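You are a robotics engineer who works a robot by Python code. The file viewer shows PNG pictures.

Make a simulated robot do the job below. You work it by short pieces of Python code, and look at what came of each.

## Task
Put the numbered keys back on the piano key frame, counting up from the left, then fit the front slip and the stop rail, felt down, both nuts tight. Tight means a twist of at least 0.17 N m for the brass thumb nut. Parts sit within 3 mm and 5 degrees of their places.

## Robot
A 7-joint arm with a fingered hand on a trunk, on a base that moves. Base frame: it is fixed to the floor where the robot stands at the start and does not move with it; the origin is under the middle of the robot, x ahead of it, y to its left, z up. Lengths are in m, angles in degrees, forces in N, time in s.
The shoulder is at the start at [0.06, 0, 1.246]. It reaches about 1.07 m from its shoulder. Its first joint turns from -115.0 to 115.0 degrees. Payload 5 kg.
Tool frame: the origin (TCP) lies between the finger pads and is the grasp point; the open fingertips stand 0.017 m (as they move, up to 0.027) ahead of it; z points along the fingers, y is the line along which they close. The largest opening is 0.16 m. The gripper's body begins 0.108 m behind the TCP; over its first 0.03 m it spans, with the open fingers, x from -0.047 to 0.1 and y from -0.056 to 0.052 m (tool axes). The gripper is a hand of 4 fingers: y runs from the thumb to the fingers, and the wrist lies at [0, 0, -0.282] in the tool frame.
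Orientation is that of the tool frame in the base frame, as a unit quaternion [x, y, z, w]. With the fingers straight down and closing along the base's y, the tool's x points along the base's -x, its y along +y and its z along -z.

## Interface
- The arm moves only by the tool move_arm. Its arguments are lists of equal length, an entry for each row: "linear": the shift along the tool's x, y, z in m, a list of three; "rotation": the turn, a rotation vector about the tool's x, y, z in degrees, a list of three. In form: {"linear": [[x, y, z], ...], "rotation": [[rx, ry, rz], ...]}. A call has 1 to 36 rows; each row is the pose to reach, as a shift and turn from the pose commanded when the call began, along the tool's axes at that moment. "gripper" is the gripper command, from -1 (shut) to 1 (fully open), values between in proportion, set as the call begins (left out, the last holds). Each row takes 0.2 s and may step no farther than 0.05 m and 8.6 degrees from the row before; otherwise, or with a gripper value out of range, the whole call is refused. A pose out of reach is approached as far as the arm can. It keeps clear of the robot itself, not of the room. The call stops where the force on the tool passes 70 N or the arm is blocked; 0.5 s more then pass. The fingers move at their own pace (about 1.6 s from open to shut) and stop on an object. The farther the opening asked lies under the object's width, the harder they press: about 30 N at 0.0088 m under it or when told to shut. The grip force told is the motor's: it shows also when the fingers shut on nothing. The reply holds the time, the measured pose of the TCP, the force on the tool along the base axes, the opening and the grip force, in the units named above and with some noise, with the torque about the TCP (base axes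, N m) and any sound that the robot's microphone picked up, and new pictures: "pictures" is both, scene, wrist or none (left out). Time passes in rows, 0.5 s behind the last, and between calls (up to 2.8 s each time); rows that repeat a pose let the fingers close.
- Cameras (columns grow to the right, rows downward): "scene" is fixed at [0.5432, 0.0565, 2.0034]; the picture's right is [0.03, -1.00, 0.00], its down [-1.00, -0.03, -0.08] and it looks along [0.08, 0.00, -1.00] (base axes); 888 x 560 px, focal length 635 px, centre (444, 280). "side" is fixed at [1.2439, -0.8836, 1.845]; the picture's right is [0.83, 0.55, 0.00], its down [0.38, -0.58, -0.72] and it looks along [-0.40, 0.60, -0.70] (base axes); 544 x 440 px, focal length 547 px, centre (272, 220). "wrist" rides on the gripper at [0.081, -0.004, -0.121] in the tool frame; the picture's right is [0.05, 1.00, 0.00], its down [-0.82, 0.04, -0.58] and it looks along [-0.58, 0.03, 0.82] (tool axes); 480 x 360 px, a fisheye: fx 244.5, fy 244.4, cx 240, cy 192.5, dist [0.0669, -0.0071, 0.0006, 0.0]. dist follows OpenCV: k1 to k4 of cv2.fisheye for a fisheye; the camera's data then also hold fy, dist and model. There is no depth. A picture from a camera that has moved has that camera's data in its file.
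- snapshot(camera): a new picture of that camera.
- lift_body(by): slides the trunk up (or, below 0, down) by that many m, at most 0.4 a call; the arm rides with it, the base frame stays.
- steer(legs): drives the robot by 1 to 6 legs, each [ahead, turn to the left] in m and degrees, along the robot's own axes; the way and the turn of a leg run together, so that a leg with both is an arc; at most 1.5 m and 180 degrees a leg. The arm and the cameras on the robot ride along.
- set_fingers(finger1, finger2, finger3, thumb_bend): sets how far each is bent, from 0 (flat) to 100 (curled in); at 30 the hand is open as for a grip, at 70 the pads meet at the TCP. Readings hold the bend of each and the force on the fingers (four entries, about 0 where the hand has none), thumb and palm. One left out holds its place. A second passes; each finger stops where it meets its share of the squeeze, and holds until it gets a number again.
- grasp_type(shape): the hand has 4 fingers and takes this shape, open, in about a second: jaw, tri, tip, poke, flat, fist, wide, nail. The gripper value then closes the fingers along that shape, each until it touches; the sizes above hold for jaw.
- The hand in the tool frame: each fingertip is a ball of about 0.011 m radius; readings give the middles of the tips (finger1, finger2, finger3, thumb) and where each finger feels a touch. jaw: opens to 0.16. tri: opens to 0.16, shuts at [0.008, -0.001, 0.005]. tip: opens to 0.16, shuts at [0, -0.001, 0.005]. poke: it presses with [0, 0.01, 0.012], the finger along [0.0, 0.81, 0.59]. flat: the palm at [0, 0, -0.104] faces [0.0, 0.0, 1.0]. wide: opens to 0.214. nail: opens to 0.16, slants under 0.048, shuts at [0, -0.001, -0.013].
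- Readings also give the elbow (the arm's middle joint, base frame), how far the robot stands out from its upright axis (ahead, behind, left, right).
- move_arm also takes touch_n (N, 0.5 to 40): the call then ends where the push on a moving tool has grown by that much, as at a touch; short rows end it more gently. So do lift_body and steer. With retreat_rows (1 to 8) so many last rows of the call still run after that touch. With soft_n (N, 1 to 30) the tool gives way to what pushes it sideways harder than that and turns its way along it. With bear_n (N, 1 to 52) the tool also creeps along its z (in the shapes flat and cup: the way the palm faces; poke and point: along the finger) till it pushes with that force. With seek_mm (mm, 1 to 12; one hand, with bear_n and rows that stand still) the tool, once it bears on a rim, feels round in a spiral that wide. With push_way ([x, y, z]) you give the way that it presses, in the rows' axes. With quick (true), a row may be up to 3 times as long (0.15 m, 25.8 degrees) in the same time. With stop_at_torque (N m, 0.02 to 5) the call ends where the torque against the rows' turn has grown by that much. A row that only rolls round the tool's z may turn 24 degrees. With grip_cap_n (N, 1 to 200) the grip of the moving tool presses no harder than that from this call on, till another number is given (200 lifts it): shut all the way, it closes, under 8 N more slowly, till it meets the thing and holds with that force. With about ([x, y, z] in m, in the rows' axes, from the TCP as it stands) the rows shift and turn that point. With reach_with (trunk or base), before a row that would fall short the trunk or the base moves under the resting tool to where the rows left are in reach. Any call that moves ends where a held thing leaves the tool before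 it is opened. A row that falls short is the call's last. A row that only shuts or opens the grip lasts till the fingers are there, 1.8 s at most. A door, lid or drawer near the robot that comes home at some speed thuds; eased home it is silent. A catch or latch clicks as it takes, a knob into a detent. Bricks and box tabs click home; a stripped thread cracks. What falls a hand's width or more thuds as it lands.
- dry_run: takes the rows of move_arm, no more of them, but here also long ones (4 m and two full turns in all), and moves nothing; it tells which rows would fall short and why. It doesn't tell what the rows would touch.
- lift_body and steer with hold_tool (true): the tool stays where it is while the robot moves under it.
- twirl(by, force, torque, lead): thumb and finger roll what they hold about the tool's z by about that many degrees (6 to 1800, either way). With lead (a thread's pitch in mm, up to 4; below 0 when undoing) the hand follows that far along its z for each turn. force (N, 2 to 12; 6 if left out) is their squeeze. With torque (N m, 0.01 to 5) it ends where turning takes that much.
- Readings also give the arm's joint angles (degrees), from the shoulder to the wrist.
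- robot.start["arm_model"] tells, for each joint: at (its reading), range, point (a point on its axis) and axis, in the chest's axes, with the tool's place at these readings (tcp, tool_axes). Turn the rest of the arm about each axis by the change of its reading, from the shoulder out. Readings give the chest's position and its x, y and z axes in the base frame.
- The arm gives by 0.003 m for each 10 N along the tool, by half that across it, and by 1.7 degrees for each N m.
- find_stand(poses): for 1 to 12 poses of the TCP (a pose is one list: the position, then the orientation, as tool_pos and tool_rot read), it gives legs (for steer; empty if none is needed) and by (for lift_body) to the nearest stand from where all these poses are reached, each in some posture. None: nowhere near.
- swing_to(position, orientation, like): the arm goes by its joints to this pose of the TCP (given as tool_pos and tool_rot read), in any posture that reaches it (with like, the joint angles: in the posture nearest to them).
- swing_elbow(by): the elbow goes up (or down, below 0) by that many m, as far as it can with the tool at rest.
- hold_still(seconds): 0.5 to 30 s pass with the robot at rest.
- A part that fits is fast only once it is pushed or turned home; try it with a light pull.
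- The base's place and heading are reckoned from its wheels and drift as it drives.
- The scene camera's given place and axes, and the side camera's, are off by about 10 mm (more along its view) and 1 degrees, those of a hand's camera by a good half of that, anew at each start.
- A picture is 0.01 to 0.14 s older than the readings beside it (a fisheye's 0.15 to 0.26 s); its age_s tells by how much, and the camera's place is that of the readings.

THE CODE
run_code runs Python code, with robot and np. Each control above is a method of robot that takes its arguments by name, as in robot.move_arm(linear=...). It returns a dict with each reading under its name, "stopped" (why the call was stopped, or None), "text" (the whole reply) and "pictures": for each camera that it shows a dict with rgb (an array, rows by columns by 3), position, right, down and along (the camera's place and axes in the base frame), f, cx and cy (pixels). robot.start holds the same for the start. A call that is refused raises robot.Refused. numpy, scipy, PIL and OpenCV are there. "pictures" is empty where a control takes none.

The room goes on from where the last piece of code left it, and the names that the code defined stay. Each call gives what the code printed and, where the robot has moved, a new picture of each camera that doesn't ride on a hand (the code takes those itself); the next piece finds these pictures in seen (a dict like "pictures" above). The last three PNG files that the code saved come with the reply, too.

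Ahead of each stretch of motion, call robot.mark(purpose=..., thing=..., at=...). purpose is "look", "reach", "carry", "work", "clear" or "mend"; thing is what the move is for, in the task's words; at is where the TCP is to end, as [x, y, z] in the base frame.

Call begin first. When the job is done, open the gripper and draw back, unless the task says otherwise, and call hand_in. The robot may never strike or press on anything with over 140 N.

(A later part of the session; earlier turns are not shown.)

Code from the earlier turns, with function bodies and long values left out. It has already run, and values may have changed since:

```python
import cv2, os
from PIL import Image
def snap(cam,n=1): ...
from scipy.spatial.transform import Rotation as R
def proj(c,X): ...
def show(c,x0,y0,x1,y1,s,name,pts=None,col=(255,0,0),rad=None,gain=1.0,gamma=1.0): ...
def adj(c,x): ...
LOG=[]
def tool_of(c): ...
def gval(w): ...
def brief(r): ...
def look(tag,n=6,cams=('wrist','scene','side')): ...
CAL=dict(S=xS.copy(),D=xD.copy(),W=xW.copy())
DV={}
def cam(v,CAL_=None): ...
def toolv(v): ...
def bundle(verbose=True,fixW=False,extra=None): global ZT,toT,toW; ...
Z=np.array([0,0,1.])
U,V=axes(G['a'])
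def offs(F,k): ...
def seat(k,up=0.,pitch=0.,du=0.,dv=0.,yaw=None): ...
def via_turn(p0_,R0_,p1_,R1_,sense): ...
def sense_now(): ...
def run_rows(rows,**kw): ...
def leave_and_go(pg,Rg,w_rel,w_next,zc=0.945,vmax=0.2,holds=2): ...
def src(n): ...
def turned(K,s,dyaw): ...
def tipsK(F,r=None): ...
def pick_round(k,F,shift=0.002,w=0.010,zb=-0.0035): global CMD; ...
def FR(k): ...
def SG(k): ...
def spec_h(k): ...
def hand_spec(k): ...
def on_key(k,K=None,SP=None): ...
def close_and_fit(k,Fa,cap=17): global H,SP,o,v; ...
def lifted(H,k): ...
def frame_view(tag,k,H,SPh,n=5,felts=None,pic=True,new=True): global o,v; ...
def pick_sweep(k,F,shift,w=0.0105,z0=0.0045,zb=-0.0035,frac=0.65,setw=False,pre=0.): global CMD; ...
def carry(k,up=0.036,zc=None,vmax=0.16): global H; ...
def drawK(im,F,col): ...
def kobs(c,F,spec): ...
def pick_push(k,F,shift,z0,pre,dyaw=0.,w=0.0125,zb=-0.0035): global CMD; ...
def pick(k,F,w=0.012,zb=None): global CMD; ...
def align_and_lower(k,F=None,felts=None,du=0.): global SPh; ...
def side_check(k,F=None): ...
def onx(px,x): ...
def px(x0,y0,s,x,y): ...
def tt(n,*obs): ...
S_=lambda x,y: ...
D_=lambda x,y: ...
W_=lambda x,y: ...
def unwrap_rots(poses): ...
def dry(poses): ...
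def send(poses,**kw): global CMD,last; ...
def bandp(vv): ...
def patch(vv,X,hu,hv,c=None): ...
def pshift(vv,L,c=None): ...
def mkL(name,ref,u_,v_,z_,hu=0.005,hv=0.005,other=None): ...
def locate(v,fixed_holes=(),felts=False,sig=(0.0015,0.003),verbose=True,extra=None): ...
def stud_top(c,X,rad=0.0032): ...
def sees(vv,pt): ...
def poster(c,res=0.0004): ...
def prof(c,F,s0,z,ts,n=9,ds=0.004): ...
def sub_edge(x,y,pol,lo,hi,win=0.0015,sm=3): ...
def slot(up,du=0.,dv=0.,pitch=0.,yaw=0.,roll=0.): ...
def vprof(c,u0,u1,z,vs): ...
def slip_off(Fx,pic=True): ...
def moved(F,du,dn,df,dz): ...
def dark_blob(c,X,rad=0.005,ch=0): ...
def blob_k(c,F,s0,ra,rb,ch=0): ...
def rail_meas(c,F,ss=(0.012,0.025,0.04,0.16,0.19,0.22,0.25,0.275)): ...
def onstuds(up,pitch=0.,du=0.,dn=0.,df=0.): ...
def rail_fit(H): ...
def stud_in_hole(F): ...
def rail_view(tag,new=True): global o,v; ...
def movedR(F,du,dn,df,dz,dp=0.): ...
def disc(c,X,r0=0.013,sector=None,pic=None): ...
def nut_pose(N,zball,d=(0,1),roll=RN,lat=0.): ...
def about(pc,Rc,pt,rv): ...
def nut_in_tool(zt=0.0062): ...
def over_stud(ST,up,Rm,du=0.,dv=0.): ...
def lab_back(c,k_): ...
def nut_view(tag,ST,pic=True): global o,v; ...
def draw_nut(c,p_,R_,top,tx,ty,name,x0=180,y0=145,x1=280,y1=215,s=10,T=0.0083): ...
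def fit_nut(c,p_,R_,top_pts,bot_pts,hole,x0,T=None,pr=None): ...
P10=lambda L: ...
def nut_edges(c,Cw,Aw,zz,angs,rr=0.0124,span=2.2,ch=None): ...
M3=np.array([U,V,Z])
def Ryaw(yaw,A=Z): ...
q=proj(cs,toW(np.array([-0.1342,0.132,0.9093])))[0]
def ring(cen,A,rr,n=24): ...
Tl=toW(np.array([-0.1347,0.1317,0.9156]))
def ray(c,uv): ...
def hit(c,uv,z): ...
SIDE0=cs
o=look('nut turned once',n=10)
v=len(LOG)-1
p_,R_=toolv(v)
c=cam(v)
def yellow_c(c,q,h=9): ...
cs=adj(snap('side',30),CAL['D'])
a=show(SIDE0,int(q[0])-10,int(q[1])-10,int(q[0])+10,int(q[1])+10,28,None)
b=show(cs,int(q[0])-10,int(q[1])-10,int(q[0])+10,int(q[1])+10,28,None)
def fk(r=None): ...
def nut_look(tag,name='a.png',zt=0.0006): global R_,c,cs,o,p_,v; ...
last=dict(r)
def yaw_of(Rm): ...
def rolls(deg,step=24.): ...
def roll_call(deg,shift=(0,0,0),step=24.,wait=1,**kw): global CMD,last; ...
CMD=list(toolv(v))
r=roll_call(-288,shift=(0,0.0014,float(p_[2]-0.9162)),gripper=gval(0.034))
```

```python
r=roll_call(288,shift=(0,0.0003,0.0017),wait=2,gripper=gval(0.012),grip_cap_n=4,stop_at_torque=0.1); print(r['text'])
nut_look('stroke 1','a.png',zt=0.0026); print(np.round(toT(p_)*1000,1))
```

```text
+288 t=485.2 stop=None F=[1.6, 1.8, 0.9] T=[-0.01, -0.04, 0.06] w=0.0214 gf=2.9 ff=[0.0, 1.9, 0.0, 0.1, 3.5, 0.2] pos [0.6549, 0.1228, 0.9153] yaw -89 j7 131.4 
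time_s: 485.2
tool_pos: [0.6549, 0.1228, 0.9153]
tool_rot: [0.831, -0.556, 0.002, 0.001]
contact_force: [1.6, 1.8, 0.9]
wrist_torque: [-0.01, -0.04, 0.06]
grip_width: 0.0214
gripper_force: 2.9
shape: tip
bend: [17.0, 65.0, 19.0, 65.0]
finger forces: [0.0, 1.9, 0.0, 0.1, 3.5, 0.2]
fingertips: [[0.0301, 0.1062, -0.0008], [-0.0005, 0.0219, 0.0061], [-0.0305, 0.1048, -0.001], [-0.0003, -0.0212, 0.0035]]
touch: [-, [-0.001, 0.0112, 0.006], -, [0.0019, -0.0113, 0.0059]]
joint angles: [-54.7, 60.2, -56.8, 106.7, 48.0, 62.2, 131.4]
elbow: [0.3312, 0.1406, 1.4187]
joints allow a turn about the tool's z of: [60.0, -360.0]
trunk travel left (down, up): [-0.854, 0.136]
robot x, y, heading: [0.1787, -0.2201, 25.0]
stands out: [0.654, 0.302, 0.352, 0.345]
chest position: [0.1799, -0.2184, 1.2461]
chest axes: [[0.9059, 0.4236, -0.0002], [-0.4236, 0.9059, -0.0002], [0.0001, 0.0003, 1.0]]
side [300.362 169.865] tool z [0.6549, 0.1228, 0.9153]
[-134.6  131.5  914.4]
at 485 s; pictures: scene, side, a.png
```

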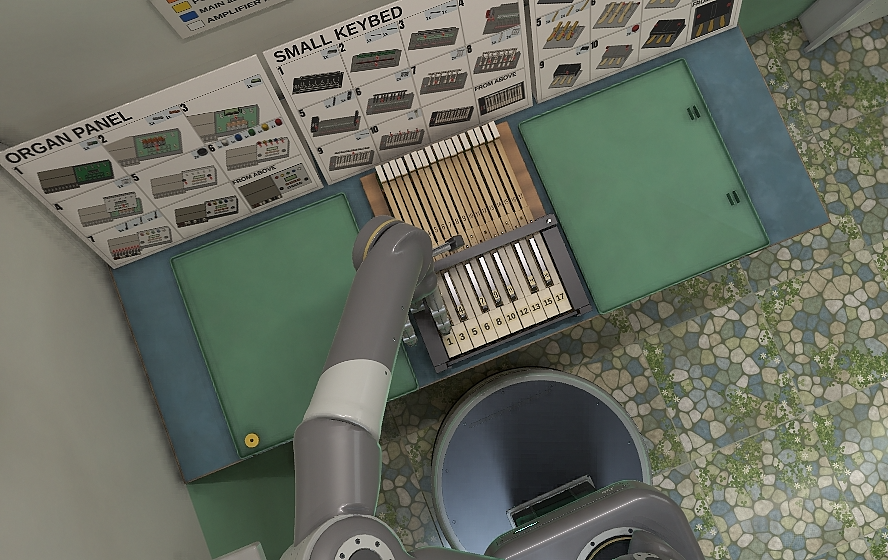

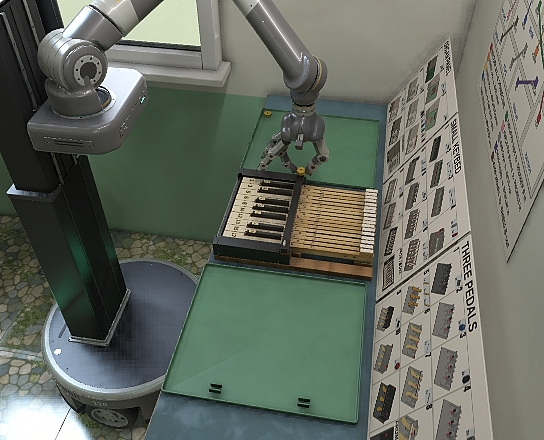

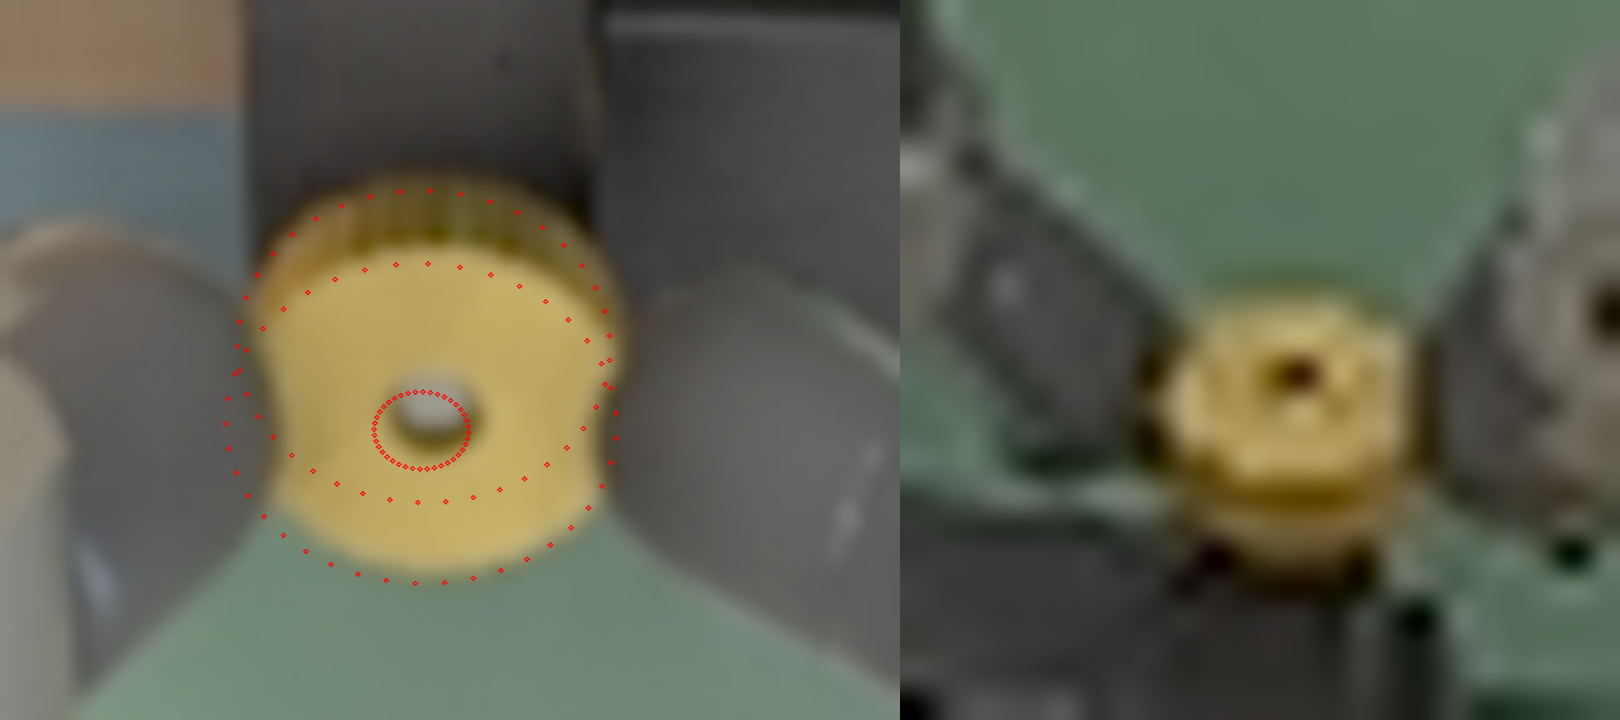

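```python
def cycle(deg=288,cap=4,shift=(0,0,0),tq=0.1,wopen=0.033):
    r=roll_call(-deg,shift=shift,gripper=gval(wopen))
    if r['stopped']: return r
    r=roll_call(deg,wait=2,gripper=gval(0.012),grip_cap_n=cap,stop_at_torque=tq); print('    ',r.get('touch'),r['fingertips'][1],r['fingertips'][3]); return r
ims=[]
for k in range(3):
    r=cycle()
    nut_look('stroke %d'%(k+2),'a.png',zt=0.0046); ims.append(cv2.resize(np.array(Image.open('a.png')),None,fx=.6,fy=.6,interpolation=cv2.INTER_AREA))
    if r['stopped']: break
Image.fromarray(np.vstack(ims)).save('a.png')
```

```text
-288 t=489.3 stop=None F=[-1.3, 0.5, -0.5] T=[-0.01, -0.05, 0.02] w=0.0331 gf=0.1 ff=[0.1, 0.0, 0.1, 0.1, 0.0, 0.0] pos [0.6562, 0.1235, 0.9155] yaw -18 j7 -91.8 
+288 t=493.3 stop=None F=[-1.0, 0.4, 0.5] T=[0.01, 0.01, 0.03] w=0.0181 gf=3.6 ff=[0.0, 3.9, 0.1, 0.0, 3.5, 0.0] pos [0.6557, 0.1236, 0.9156] yaw -89 j7 131.4 
     [None, [-0.0002, 0.0109, 0.0061], None, [-0.0001, -0.0104, 0.0066]] [-0.0002, 0.0186, 0.0056] [0.0002, -0.0222, 0.0041]
side [300.382 170.135] tool z [0.6557, 0.1236, 0.9156]
-288 t=497.4 stop=None F=[-0.3, 0.1, -0.5] T=[-0.02, 0.02, 0.03] w=0.0326 gf=0.0 ff=[0.0, 0.1, 0.0, 0.1, 0.0, 0.0] pos [0.6548, 0.1218, 0.9149] yaw -17 j7 -92.1 
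+288 t=501.3 stop=None F=[-2.4, 0.1, 3.1] T=[-0.02, 0.02, 0.03] w=0.0173 gf=4.0 ff=[0.0, 5.2, 0.0, 0.0, 2.9, 0.0] pos [0.6542, 0.1221, 0.9151] yaw -89 j7 131.5 
     [None, [0.0017, 0.0112, 0.0065], None, [-0.0019, -0.0118, 0.0073]] [-0.0004, 0.0186, 0.0076] [0.0004, -0.0213, 0.004]
side [300.353 170.286] tool z [0.6542, 0.1221, 0.9151]
-288 t=505.4 stop=None F=[1.2, 0.8, -0.5] T=[-0.01, 0.02, 0.05] w=0.0328 gf=0.1 ff=[0.1, 0.0, 0.0, 0.1, 0.0, 0.1] pos [0.655, 0.1234, 0.9156] yaw -17 j7 -92.2 
+288 t=509.3 stop=None F=[0.5, 3.8, 4.1] T=[0.01, -0.04, 0.01] w=0.0190 gf=4.0 ff=[0.0, 3.8, 0.1, 0.1, 5.3, 0.1] pos [0.6551, 0.1229, 0.916] yaw -89 j7 131.3 
     [None, [0.0023, 0.0131, 0.0074], None, [-0.0007, -0.0127, 0.0086]] [-0.0003, 0.0204, 0.0056] [0.0, -0.0216, 0.0041]
side [300.476 170.404] tool z [0.6551, 0.1229, 0.916]
at 509 s; pictures: scene, side, a.png
```

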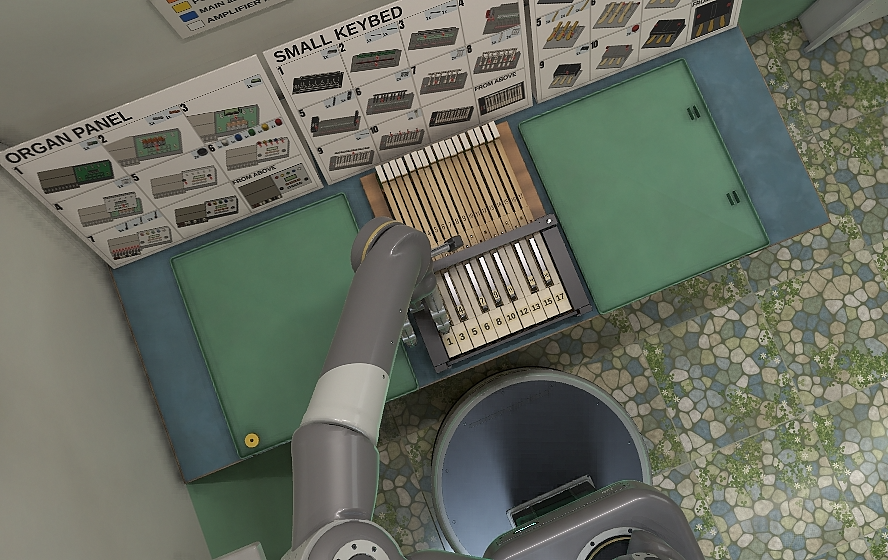

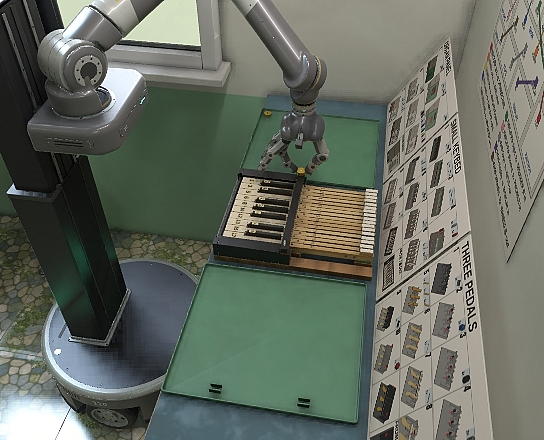

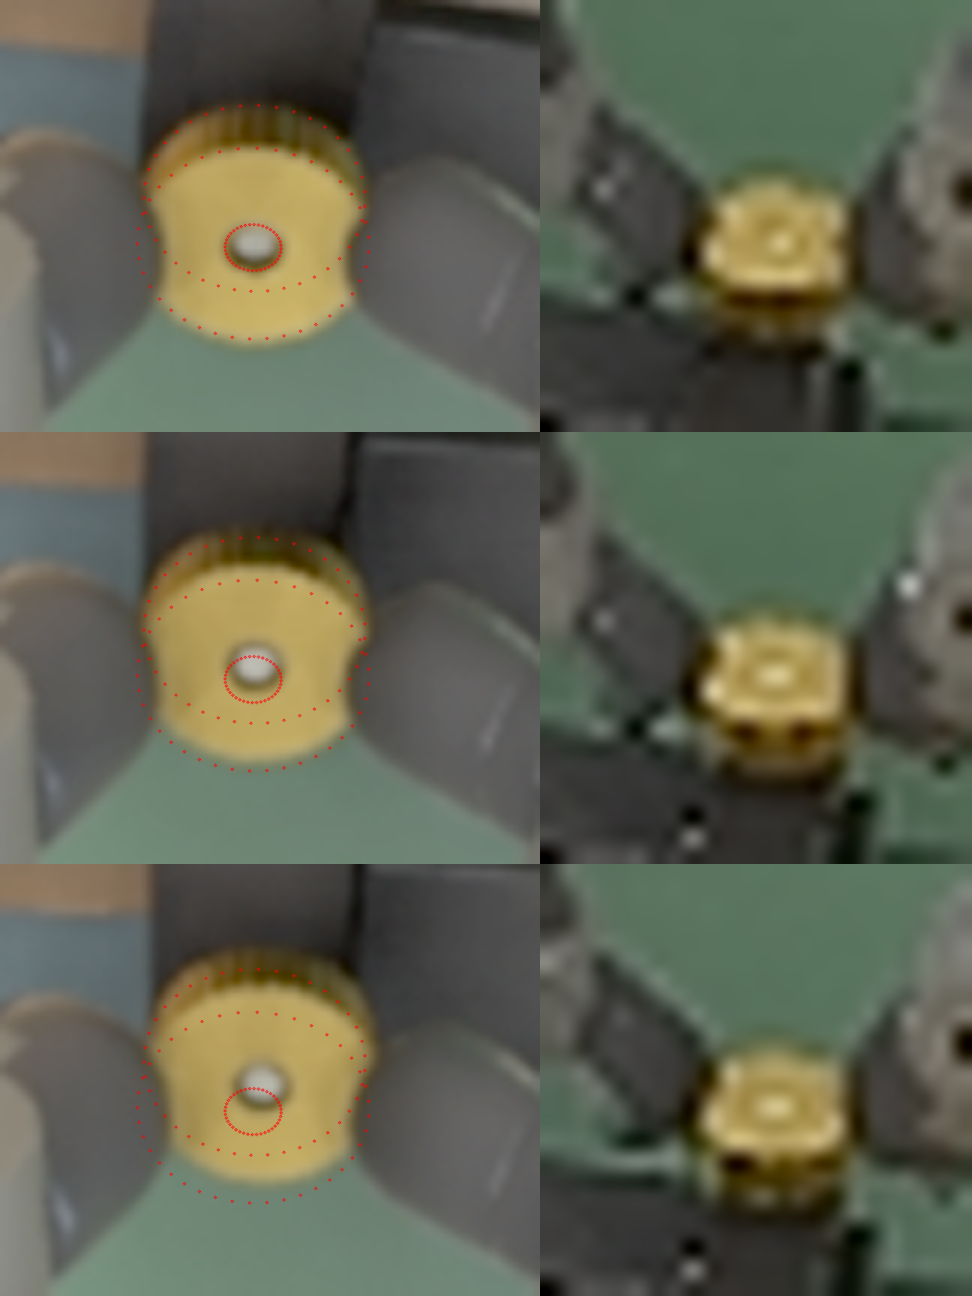

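```python
ims=[]
for k in range(2):
    r=cycle(tq=0.07,wopen=0.031)
    nut_look('stroke %d'%(k+5),'a.png',zt=0.0086); ims.append(cv2.resize(np.array(Image.open('a.png')),None,fx=.6,fy=.6,interpolation=cv2.INTER_AREA))
    if r['stopped']: break
Image.fromarray(np.vstack(ims)).save('a.png')
```

```text
-288 t=513.7 stop=None F=[0.3, -0.6, -0.3] T=[-0.05, 0.0, -0.01] w=0.0300 gf=0.0 ff=[0.0, 0.0, 0.0, 0.0, 0.1, 0.1] pos [0.6568, 0.1231, 0.9145] yaw -18 j7 -91.9 
+288 t=517.6 stop=None F=[0.6, -0.3, 3.5] T=[0.01, -0.02, 0.02] w=0.0176 gf=3.4 ff=[0.0, 4.6, 0.0, 0.0, 4.7, 0.0] pos [0.6568, 0.1235, 0.9171] yaw -89 j7 131.3 
     [None, [0.0012, 0.012, 0.009], None, [-0.0007, -0.012, 0.0092]] [0.0003, 0.0204, 0.0063] [-0.0004, -0.0208, 0.0037]
side [300.386 170.251] tool z [0.6568, 0.1235, 0.9171]
-288 t=521.7 stop=None F=[0.1, 0.4, -0.5] T=[0.01, -0.01, 0.02] w=0.0313 gf=0.0 ff=[0.0, 0.1, 0.0, 0.0, 0.0, 0.0] pos [0.6546, 0.1232, 0.9154] yaw -17 j7 -91.8 
+288 t=525.8 stop=None F=[-1.5, 1.3, 4.4] T=[0.03, -0.01, 0.02] w=0.0177 gf=4.0 ff=[0.0, 4.9, 0.1, 0.0, 4.7, 0.0] pos [0.6572, 0.1235, 0.9176] yaw -89 j7 131.1 
     [None, [0.0016, 0.0122, 0.0086], None, [-0.0005, -0.0123, 0.0088]] [0.0, 0.0207, 0.0069] [-0.0006, -0.021, 0.0039]
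side [300.621 170.329] tool z [0.6572, 0.1235, 0.9176]
at 526 s; pictures: scene, side, a.png
```

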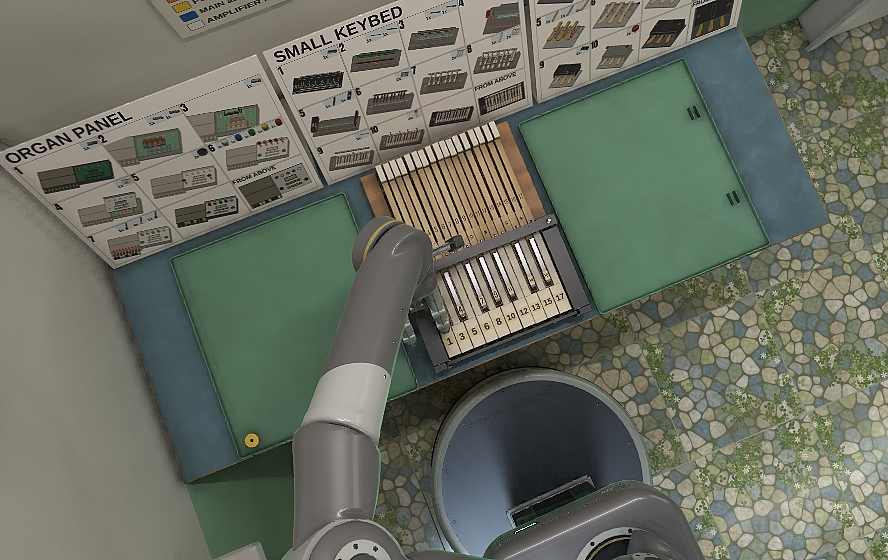

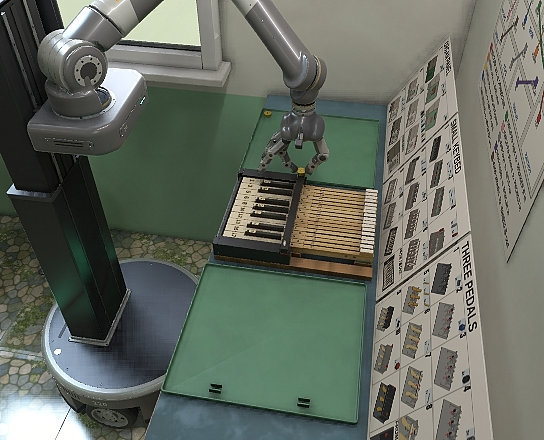

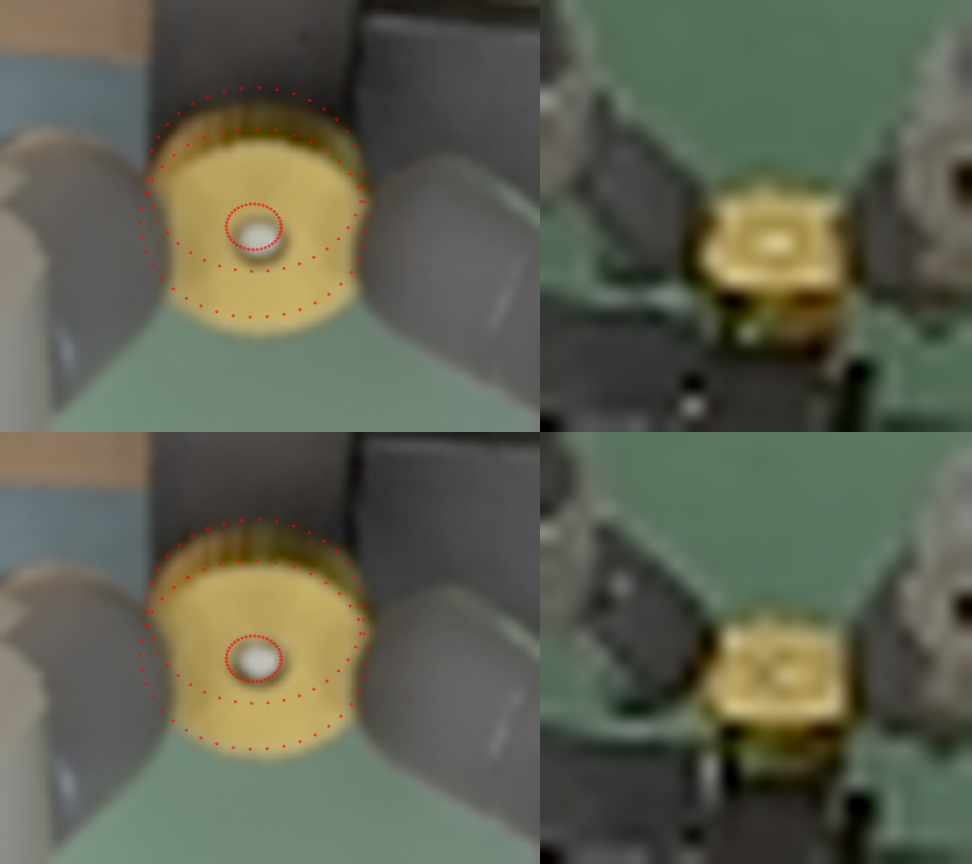

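```python
print(last['text'])
s_=robot.snapshot(camera='side'); print([k for k in s_ if k!='pictures'])
ims=[]
for i in range(len(LOG)-7,len(LOG)):
    if LOG[i]['tag'].startswith('stroke'):
        print(i,LOG[i]['tag'],np.round(toT(toolv(i)[0])*1000,1)); ims.append(show(LOG[i]['side'],280,155,320,215,8,None,gamma=.7))
Image.fromarray(np.vstack([np.hstack(ims[:3]),np.hstack(ims[3:6])])).save('a.png')
show(cam(v),0,0,480,360,2,'b.png',gamma=.8)
show(cam(v-2),0,0,480,360,2,'c.png',gamma=.8)
```

```text
time_s: 525.8
tool_pos: [0.6572, 0.1235, 0.9176]
tool_rot: [0.831, -0.557, 0.004, -0.003]
contact_force: [-1.5, 1.3, 4.4]
wrist_torque: [0.03, -0.01, 0.02]
grip_width: 0.0177
gripper_force: 4.0
shape: tip
bend: [19.0, 65.0, 19.0, 65.0]
finger forces: [0.0, 4.9, 0.1, 0.0, 4.7, 0.0]
fingertips: [[0.0302, 0.1043, -0.001], [0.0, 0.0207, 0.0069], [-0.0295, 0.1051, -0.0006], [-0.0006, -0.021, 0.0039]]
touch: [-, [0.0016, 0.0122, 0.0086], -, [-0.0005, -0.0123, 0.0088]]
joint angles: [-55.4, 60.4, -57.7, 107.0, 48.5, 62.5, 131.1]
elbow: [0.3249, 0.1429, 1.4175]
joints allow a turn about the tool's z of: [60.0, -360.0]
trunk travel left (down, up): [-0.854, 0.136]
robot x, y, heading: [0.1787, -0.2201, 25.0]
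stands out: [0.653, 0.302, 0.355, 0.345]
chest position: [0.1799, -0.2181, 1.2439]
chest axes: [[0.9059, 0.4235, 0.0002], [-0.4235, 0.9059, -0.0001], [-0.0002, 0.0001, 1.0]]
['stopped', 'text', 'taken']
156 stroke 1 [-134.6  131.5  914.4]
157 stroke 2 [-133.6  132.2  915.6]
158 stroke 3 [-133.4  131.2  914.4]
159 stroke 4 [-135.2  132.   915.9]
160 stroke 5 [-132.4  133.2  916.9]
161 stroke 6 [-134.1  133.1  917.4]
at 526 s; pictures: a.png, b.png, c.png
```

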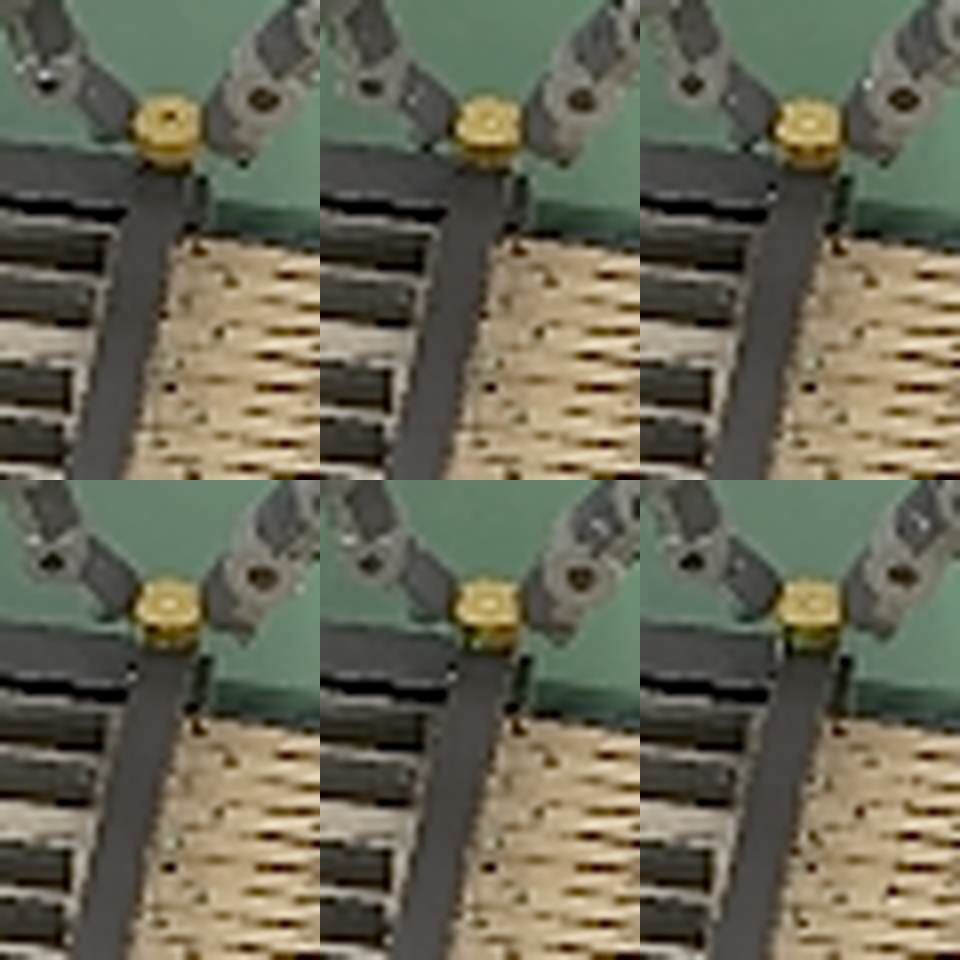

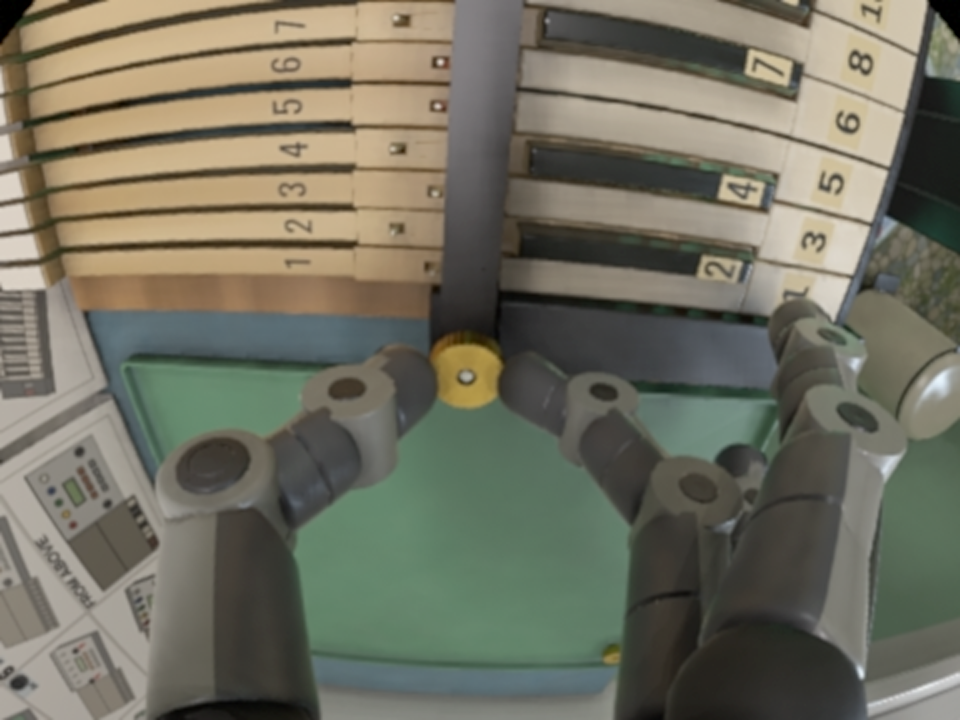

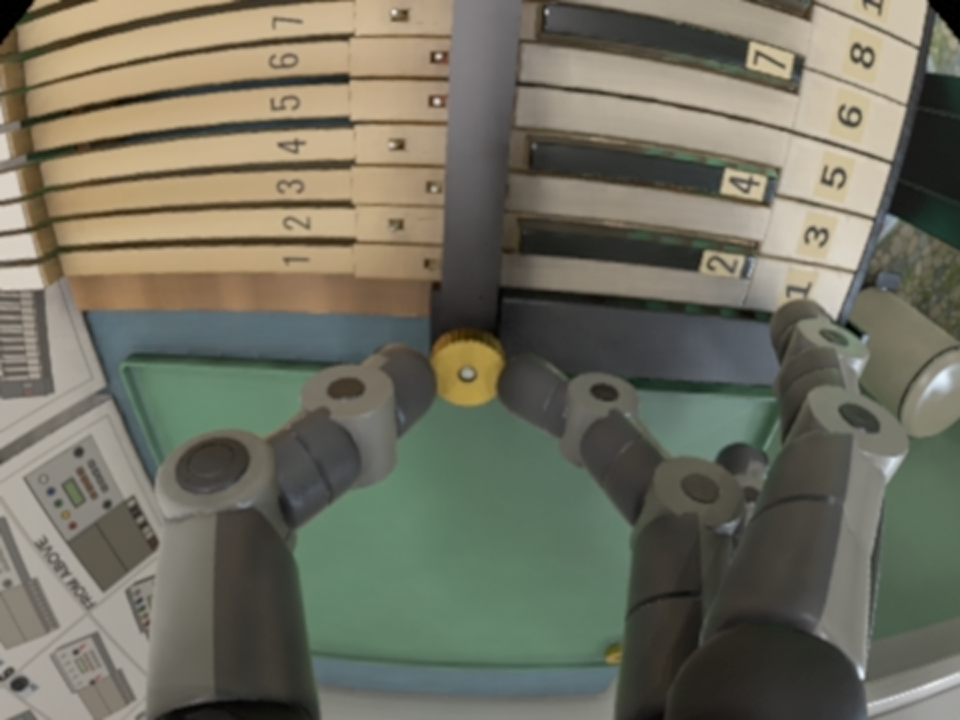

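```python
def turn_call(deg,shift=(0,0,0),step=8.,wait=1,**kw):
    """roll with a shift spread over the rows"""
    global last,CMD
    n=max(3,int(np.ceil(abs(deg)/step))); a=np.arange(1,n+1)/n; a=np.r_[np.zeros(wait),a]
    r=robot.move_arm(linear=[[float(x*k) for x in shift] for k in a],rotation=[[0,0,float(deg*k)] for k in a],pictures='wrist',**kw); last=r
    print('%+4d'%deg,brief(r),'pos',r['tool_pos'],'yaw %.1f'%yaw_of(fk(r)[1]),'j7',r['joint angles'][6],r.get('sound',''),r.get('touch')); return r
robot.mark(purpose='work',thing='first thumb nut',at=[0.6558,0.123,0.909])
r=turn_call(-26,shift=(0,0.0003,0.0060),step=6.5,gripper=gval(0.032))
nut_look('deep round nut','a.png',zt=0.001); print(np.round(toT(p_)*1000,1))
```

```text
-26 t=528.8 stop=None F=[0.3, -0.3, -0.1] T=[0.02, 0.02, 0.03] w=0.0310 gf=0.0 ff=[0.0, 0.0, 0.1, 0.0, 0.0, 0.1] pos [0.6558, 0.1244, 0.909] yaw -115.4 j7 109.5  None
side [300.65 170.15] tool z [0.6558, 0.1244, 0.909]
[-133.   133.6  910.2]
at 529 s; pictures: scene, side, a.png
```

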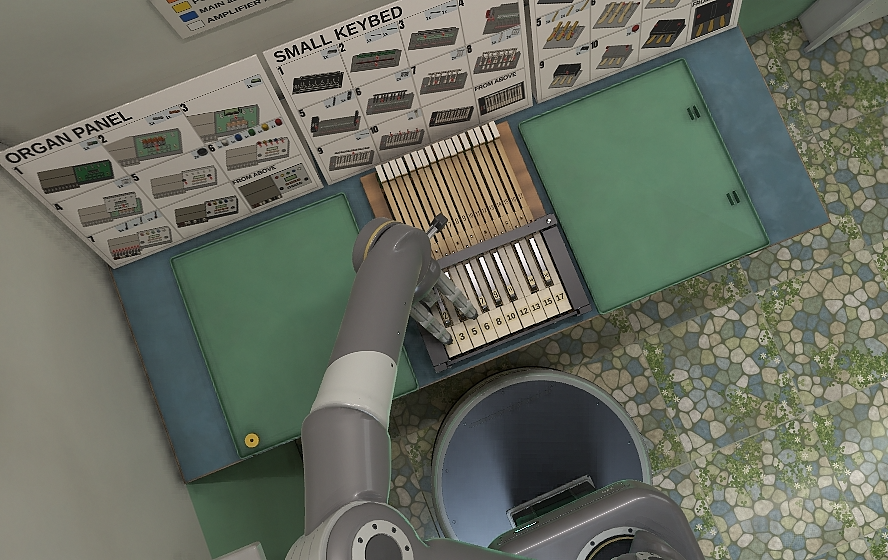

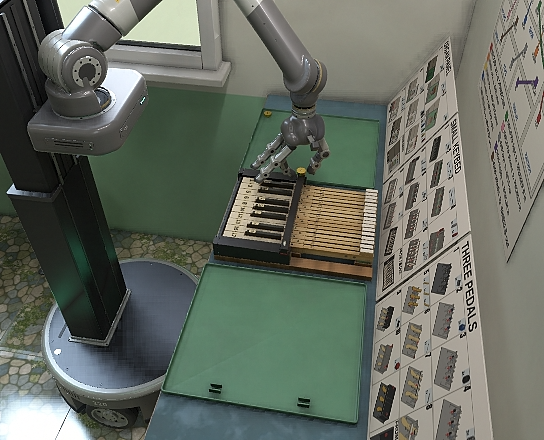

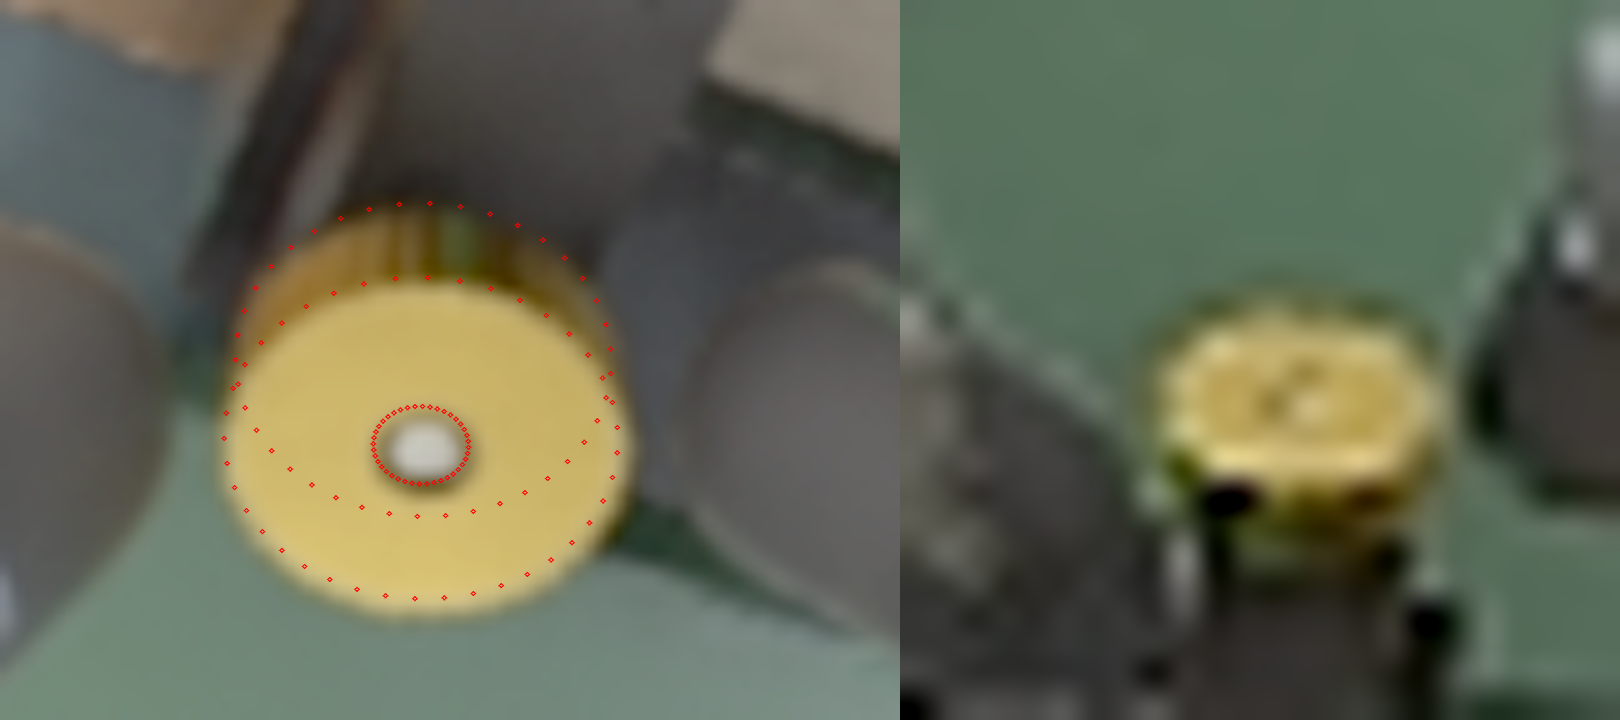

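```python
r=turn_call(52,step=3.,wait=3,gripper=gval(0.008),grip_cap_n=20,stop_at_torque=0.22); print(r['text'])
nut_look('tighten 1','a.png',zt=0.001)
```

```text
+52 t=536.0 stop=stopped in row 21: the torque grew by the amount asked; the commanded pose is now the measured one F=[-1.4, 1.1, 0.0] T=[0.01, 0.06, 0.19] w=0.0183 gf=19.5 ff=[0.0, 19.7, 0.0, 0.0, 19.0, 0.1] pos [0.6562, 0.1229, 0.9084] yaw -67.3 j7 149.8  [None, [-0.0011, 0.0108, 0.0067], None, [0.0014, -0.0118, 0.004]]
time_s: 536.0
tool_pos: [0.6562, 0.1229, 0.9084]
tool_rot: [0.712, -0.703, 0.003, 0.001]
contact_force: [-1.4, 1.1, 0.0]
wrist_torque: [0.01, 0.06, 0.19]
grip_width: 0.0183
gripper_force: 19.5
shape: tip
bend: [27.0, 66.0, 27.0, 65.0]
finger forces: [0.0, 19.7, 0.0, 0.0, 19.0, 0.1]
fingertips: [[0.0295, 0.0939, 0.004], [-0.0003, 0.0181, 0.006], [-0.0301, 0.0952, 0.004], [0.0008, -0.0216, 0.0047]]
touch: [-, [-0.0011, 0.0108, 0.0067], -, [0.0014, -0.0118, 0.004]]
joint angles: [-56.9, 64.3, -60.5, 106.5, 51.3, 66.3, 149.8]
elbow: [0.3182, 0.1579, 1.3945]
joints allow a turn about the tool's z of: [40.0, -360.0]
trunk travel left (down, up): [-0.853, 0.137]
robot x, y, heading: [0.1787, -0.2201, 25.0]
stands out: [0.653, 0.302, 0.37, 0.345]
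chest position: [0.1795, -0.2185, 1.2444]
chest axes: [[0.9059, 0.4235, 0.0], [-0.4235, 0.9059, -0.0002], [-0.0001, 0.0002, 1.0]]
stopped in row 21: the torque grew by the amount asked; the commanded pose is now the measured one
side [300.513 170.2  ] tool z [0.6562, 0.1229, 0.9084]
at 536 s; pictures: scene, side, a.png
```

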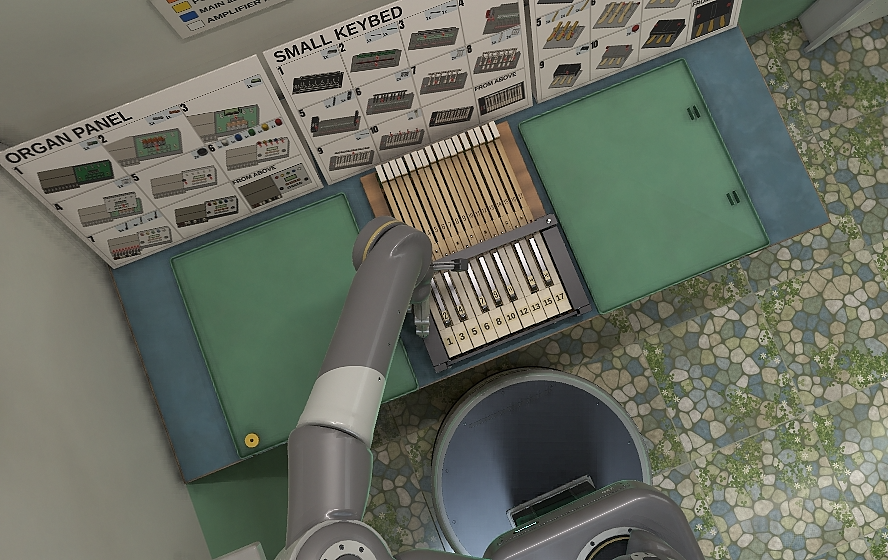

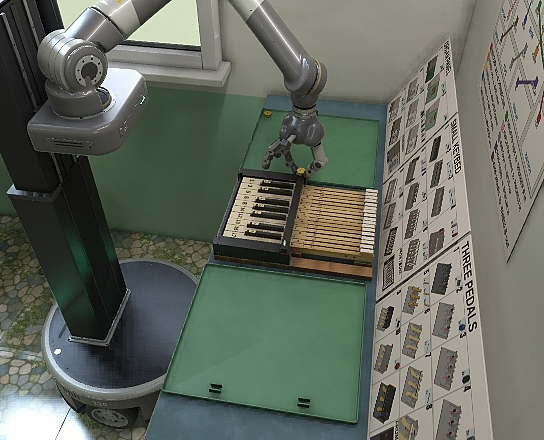

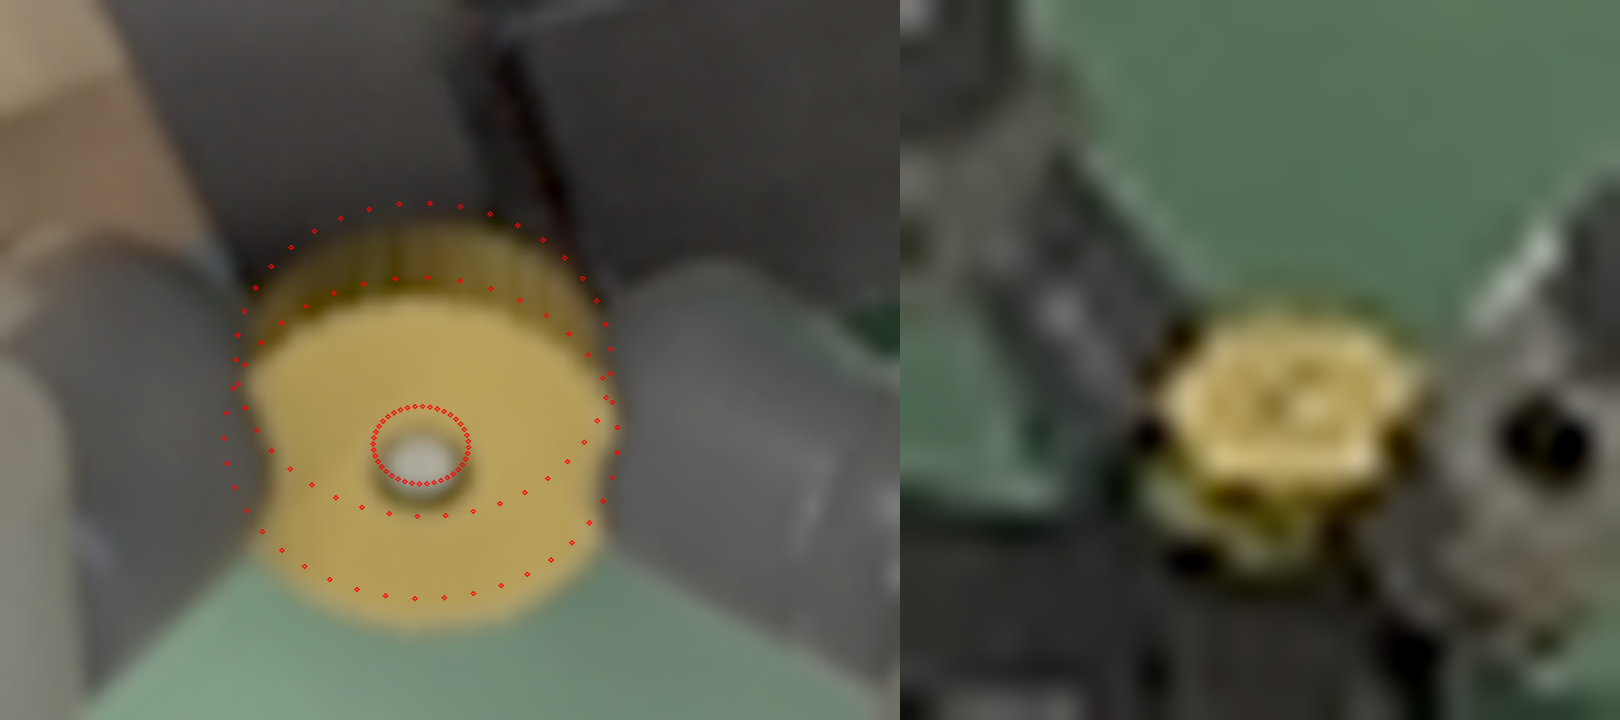

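```python
r=turn_call(-46,step=8.,wait=2,gripper=gval(0.030))
r=turn_call(46,step=3.,wait=3,gripper=gval(0.008),grip_cap_n=24,stop_at_torque=0.29); print(r['text'])
nut_look('tighten 2','a.png',zt=0.001)
```

```text
-46 t=538.9 stop=None F=[-0.2, -0.4, -0.3] T=[-0.02, 0.0, 0.0] w=0.0300 gf=0.0 ff=[0.0, 0.0, 0.0, 0.0, 0.0, 0.1] pos [0.656, 0.1225, 0.9089] yaw -113.2 j7 111.3  None
 +46 t=544.4 stop=None F=[0.2, 6.6, 0.0] T=[-0.02, 0.05, 0.12] w=0.0204 gf=24.3 ff=[0.0, 19.9, 0.1, 0.1, 20.8, 0.0] pos [0.6558, 0.1263, 0.9089] yaw -67.2 j7 150.1  [None, [0.0009, 0.0107, 0.0052], None, [0.0004, -0.0119, 0.003]]
time_s: 544.4
tool_pos: [0.6558, 0.1263, 0.9089]
tool_rot: [0.711, -0.704, -0.001, -0.002]
contact_force: [0.2, 6.6, 0.0]
wrist_torque: [-0.02, 0.05, 0.12]
grip_width: 0.0204
gripper_force: 24.3
shape: tip
bend: [17.0, 67.0, 26.0, 65.0]
finger forces: [0.0, 19.9, 0.1, 0.1, 20.8, 0.0]
fingertips: [[0.0299, 0.1038, 0.0013], [0.0001, 0.0191, 0.0048], [-0.0296, 0.0951, 0.0041], [0.0002, -0.0207, 0.0026]]
touch: [-, [0.0009, 0.0107, 0.0052], -, [0.0004, -0.0119, 0.003]]
joint angles: [-56.8, 63.9, -60.1, 106.5, 51.5, 65.9, 150.1]
elbow: [0.3178, 0.1562, 1.3982]
joints allow a turn about the tool's z of: [40.0, -360.0]
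trunk travel left (down, up): [-0.853, 0.137]
robot x, y, heading: [0.1788, -0.2201, 25.0]
stands out: [0.654, 0.302, 0.369, 0.345]
chest position: [0.1804, -0.2183, 1.2447]
chest axes: [[0.9059, 0.4235, -0.0003], [-0.4235, 0.9059, -0.0007], [0.0, 0.0007, 1.0]]
side [300.564 170.423] tool z [0.6558, 0.1263, 0.9089]
at 544 s; pictures: scene, side, a.png
```

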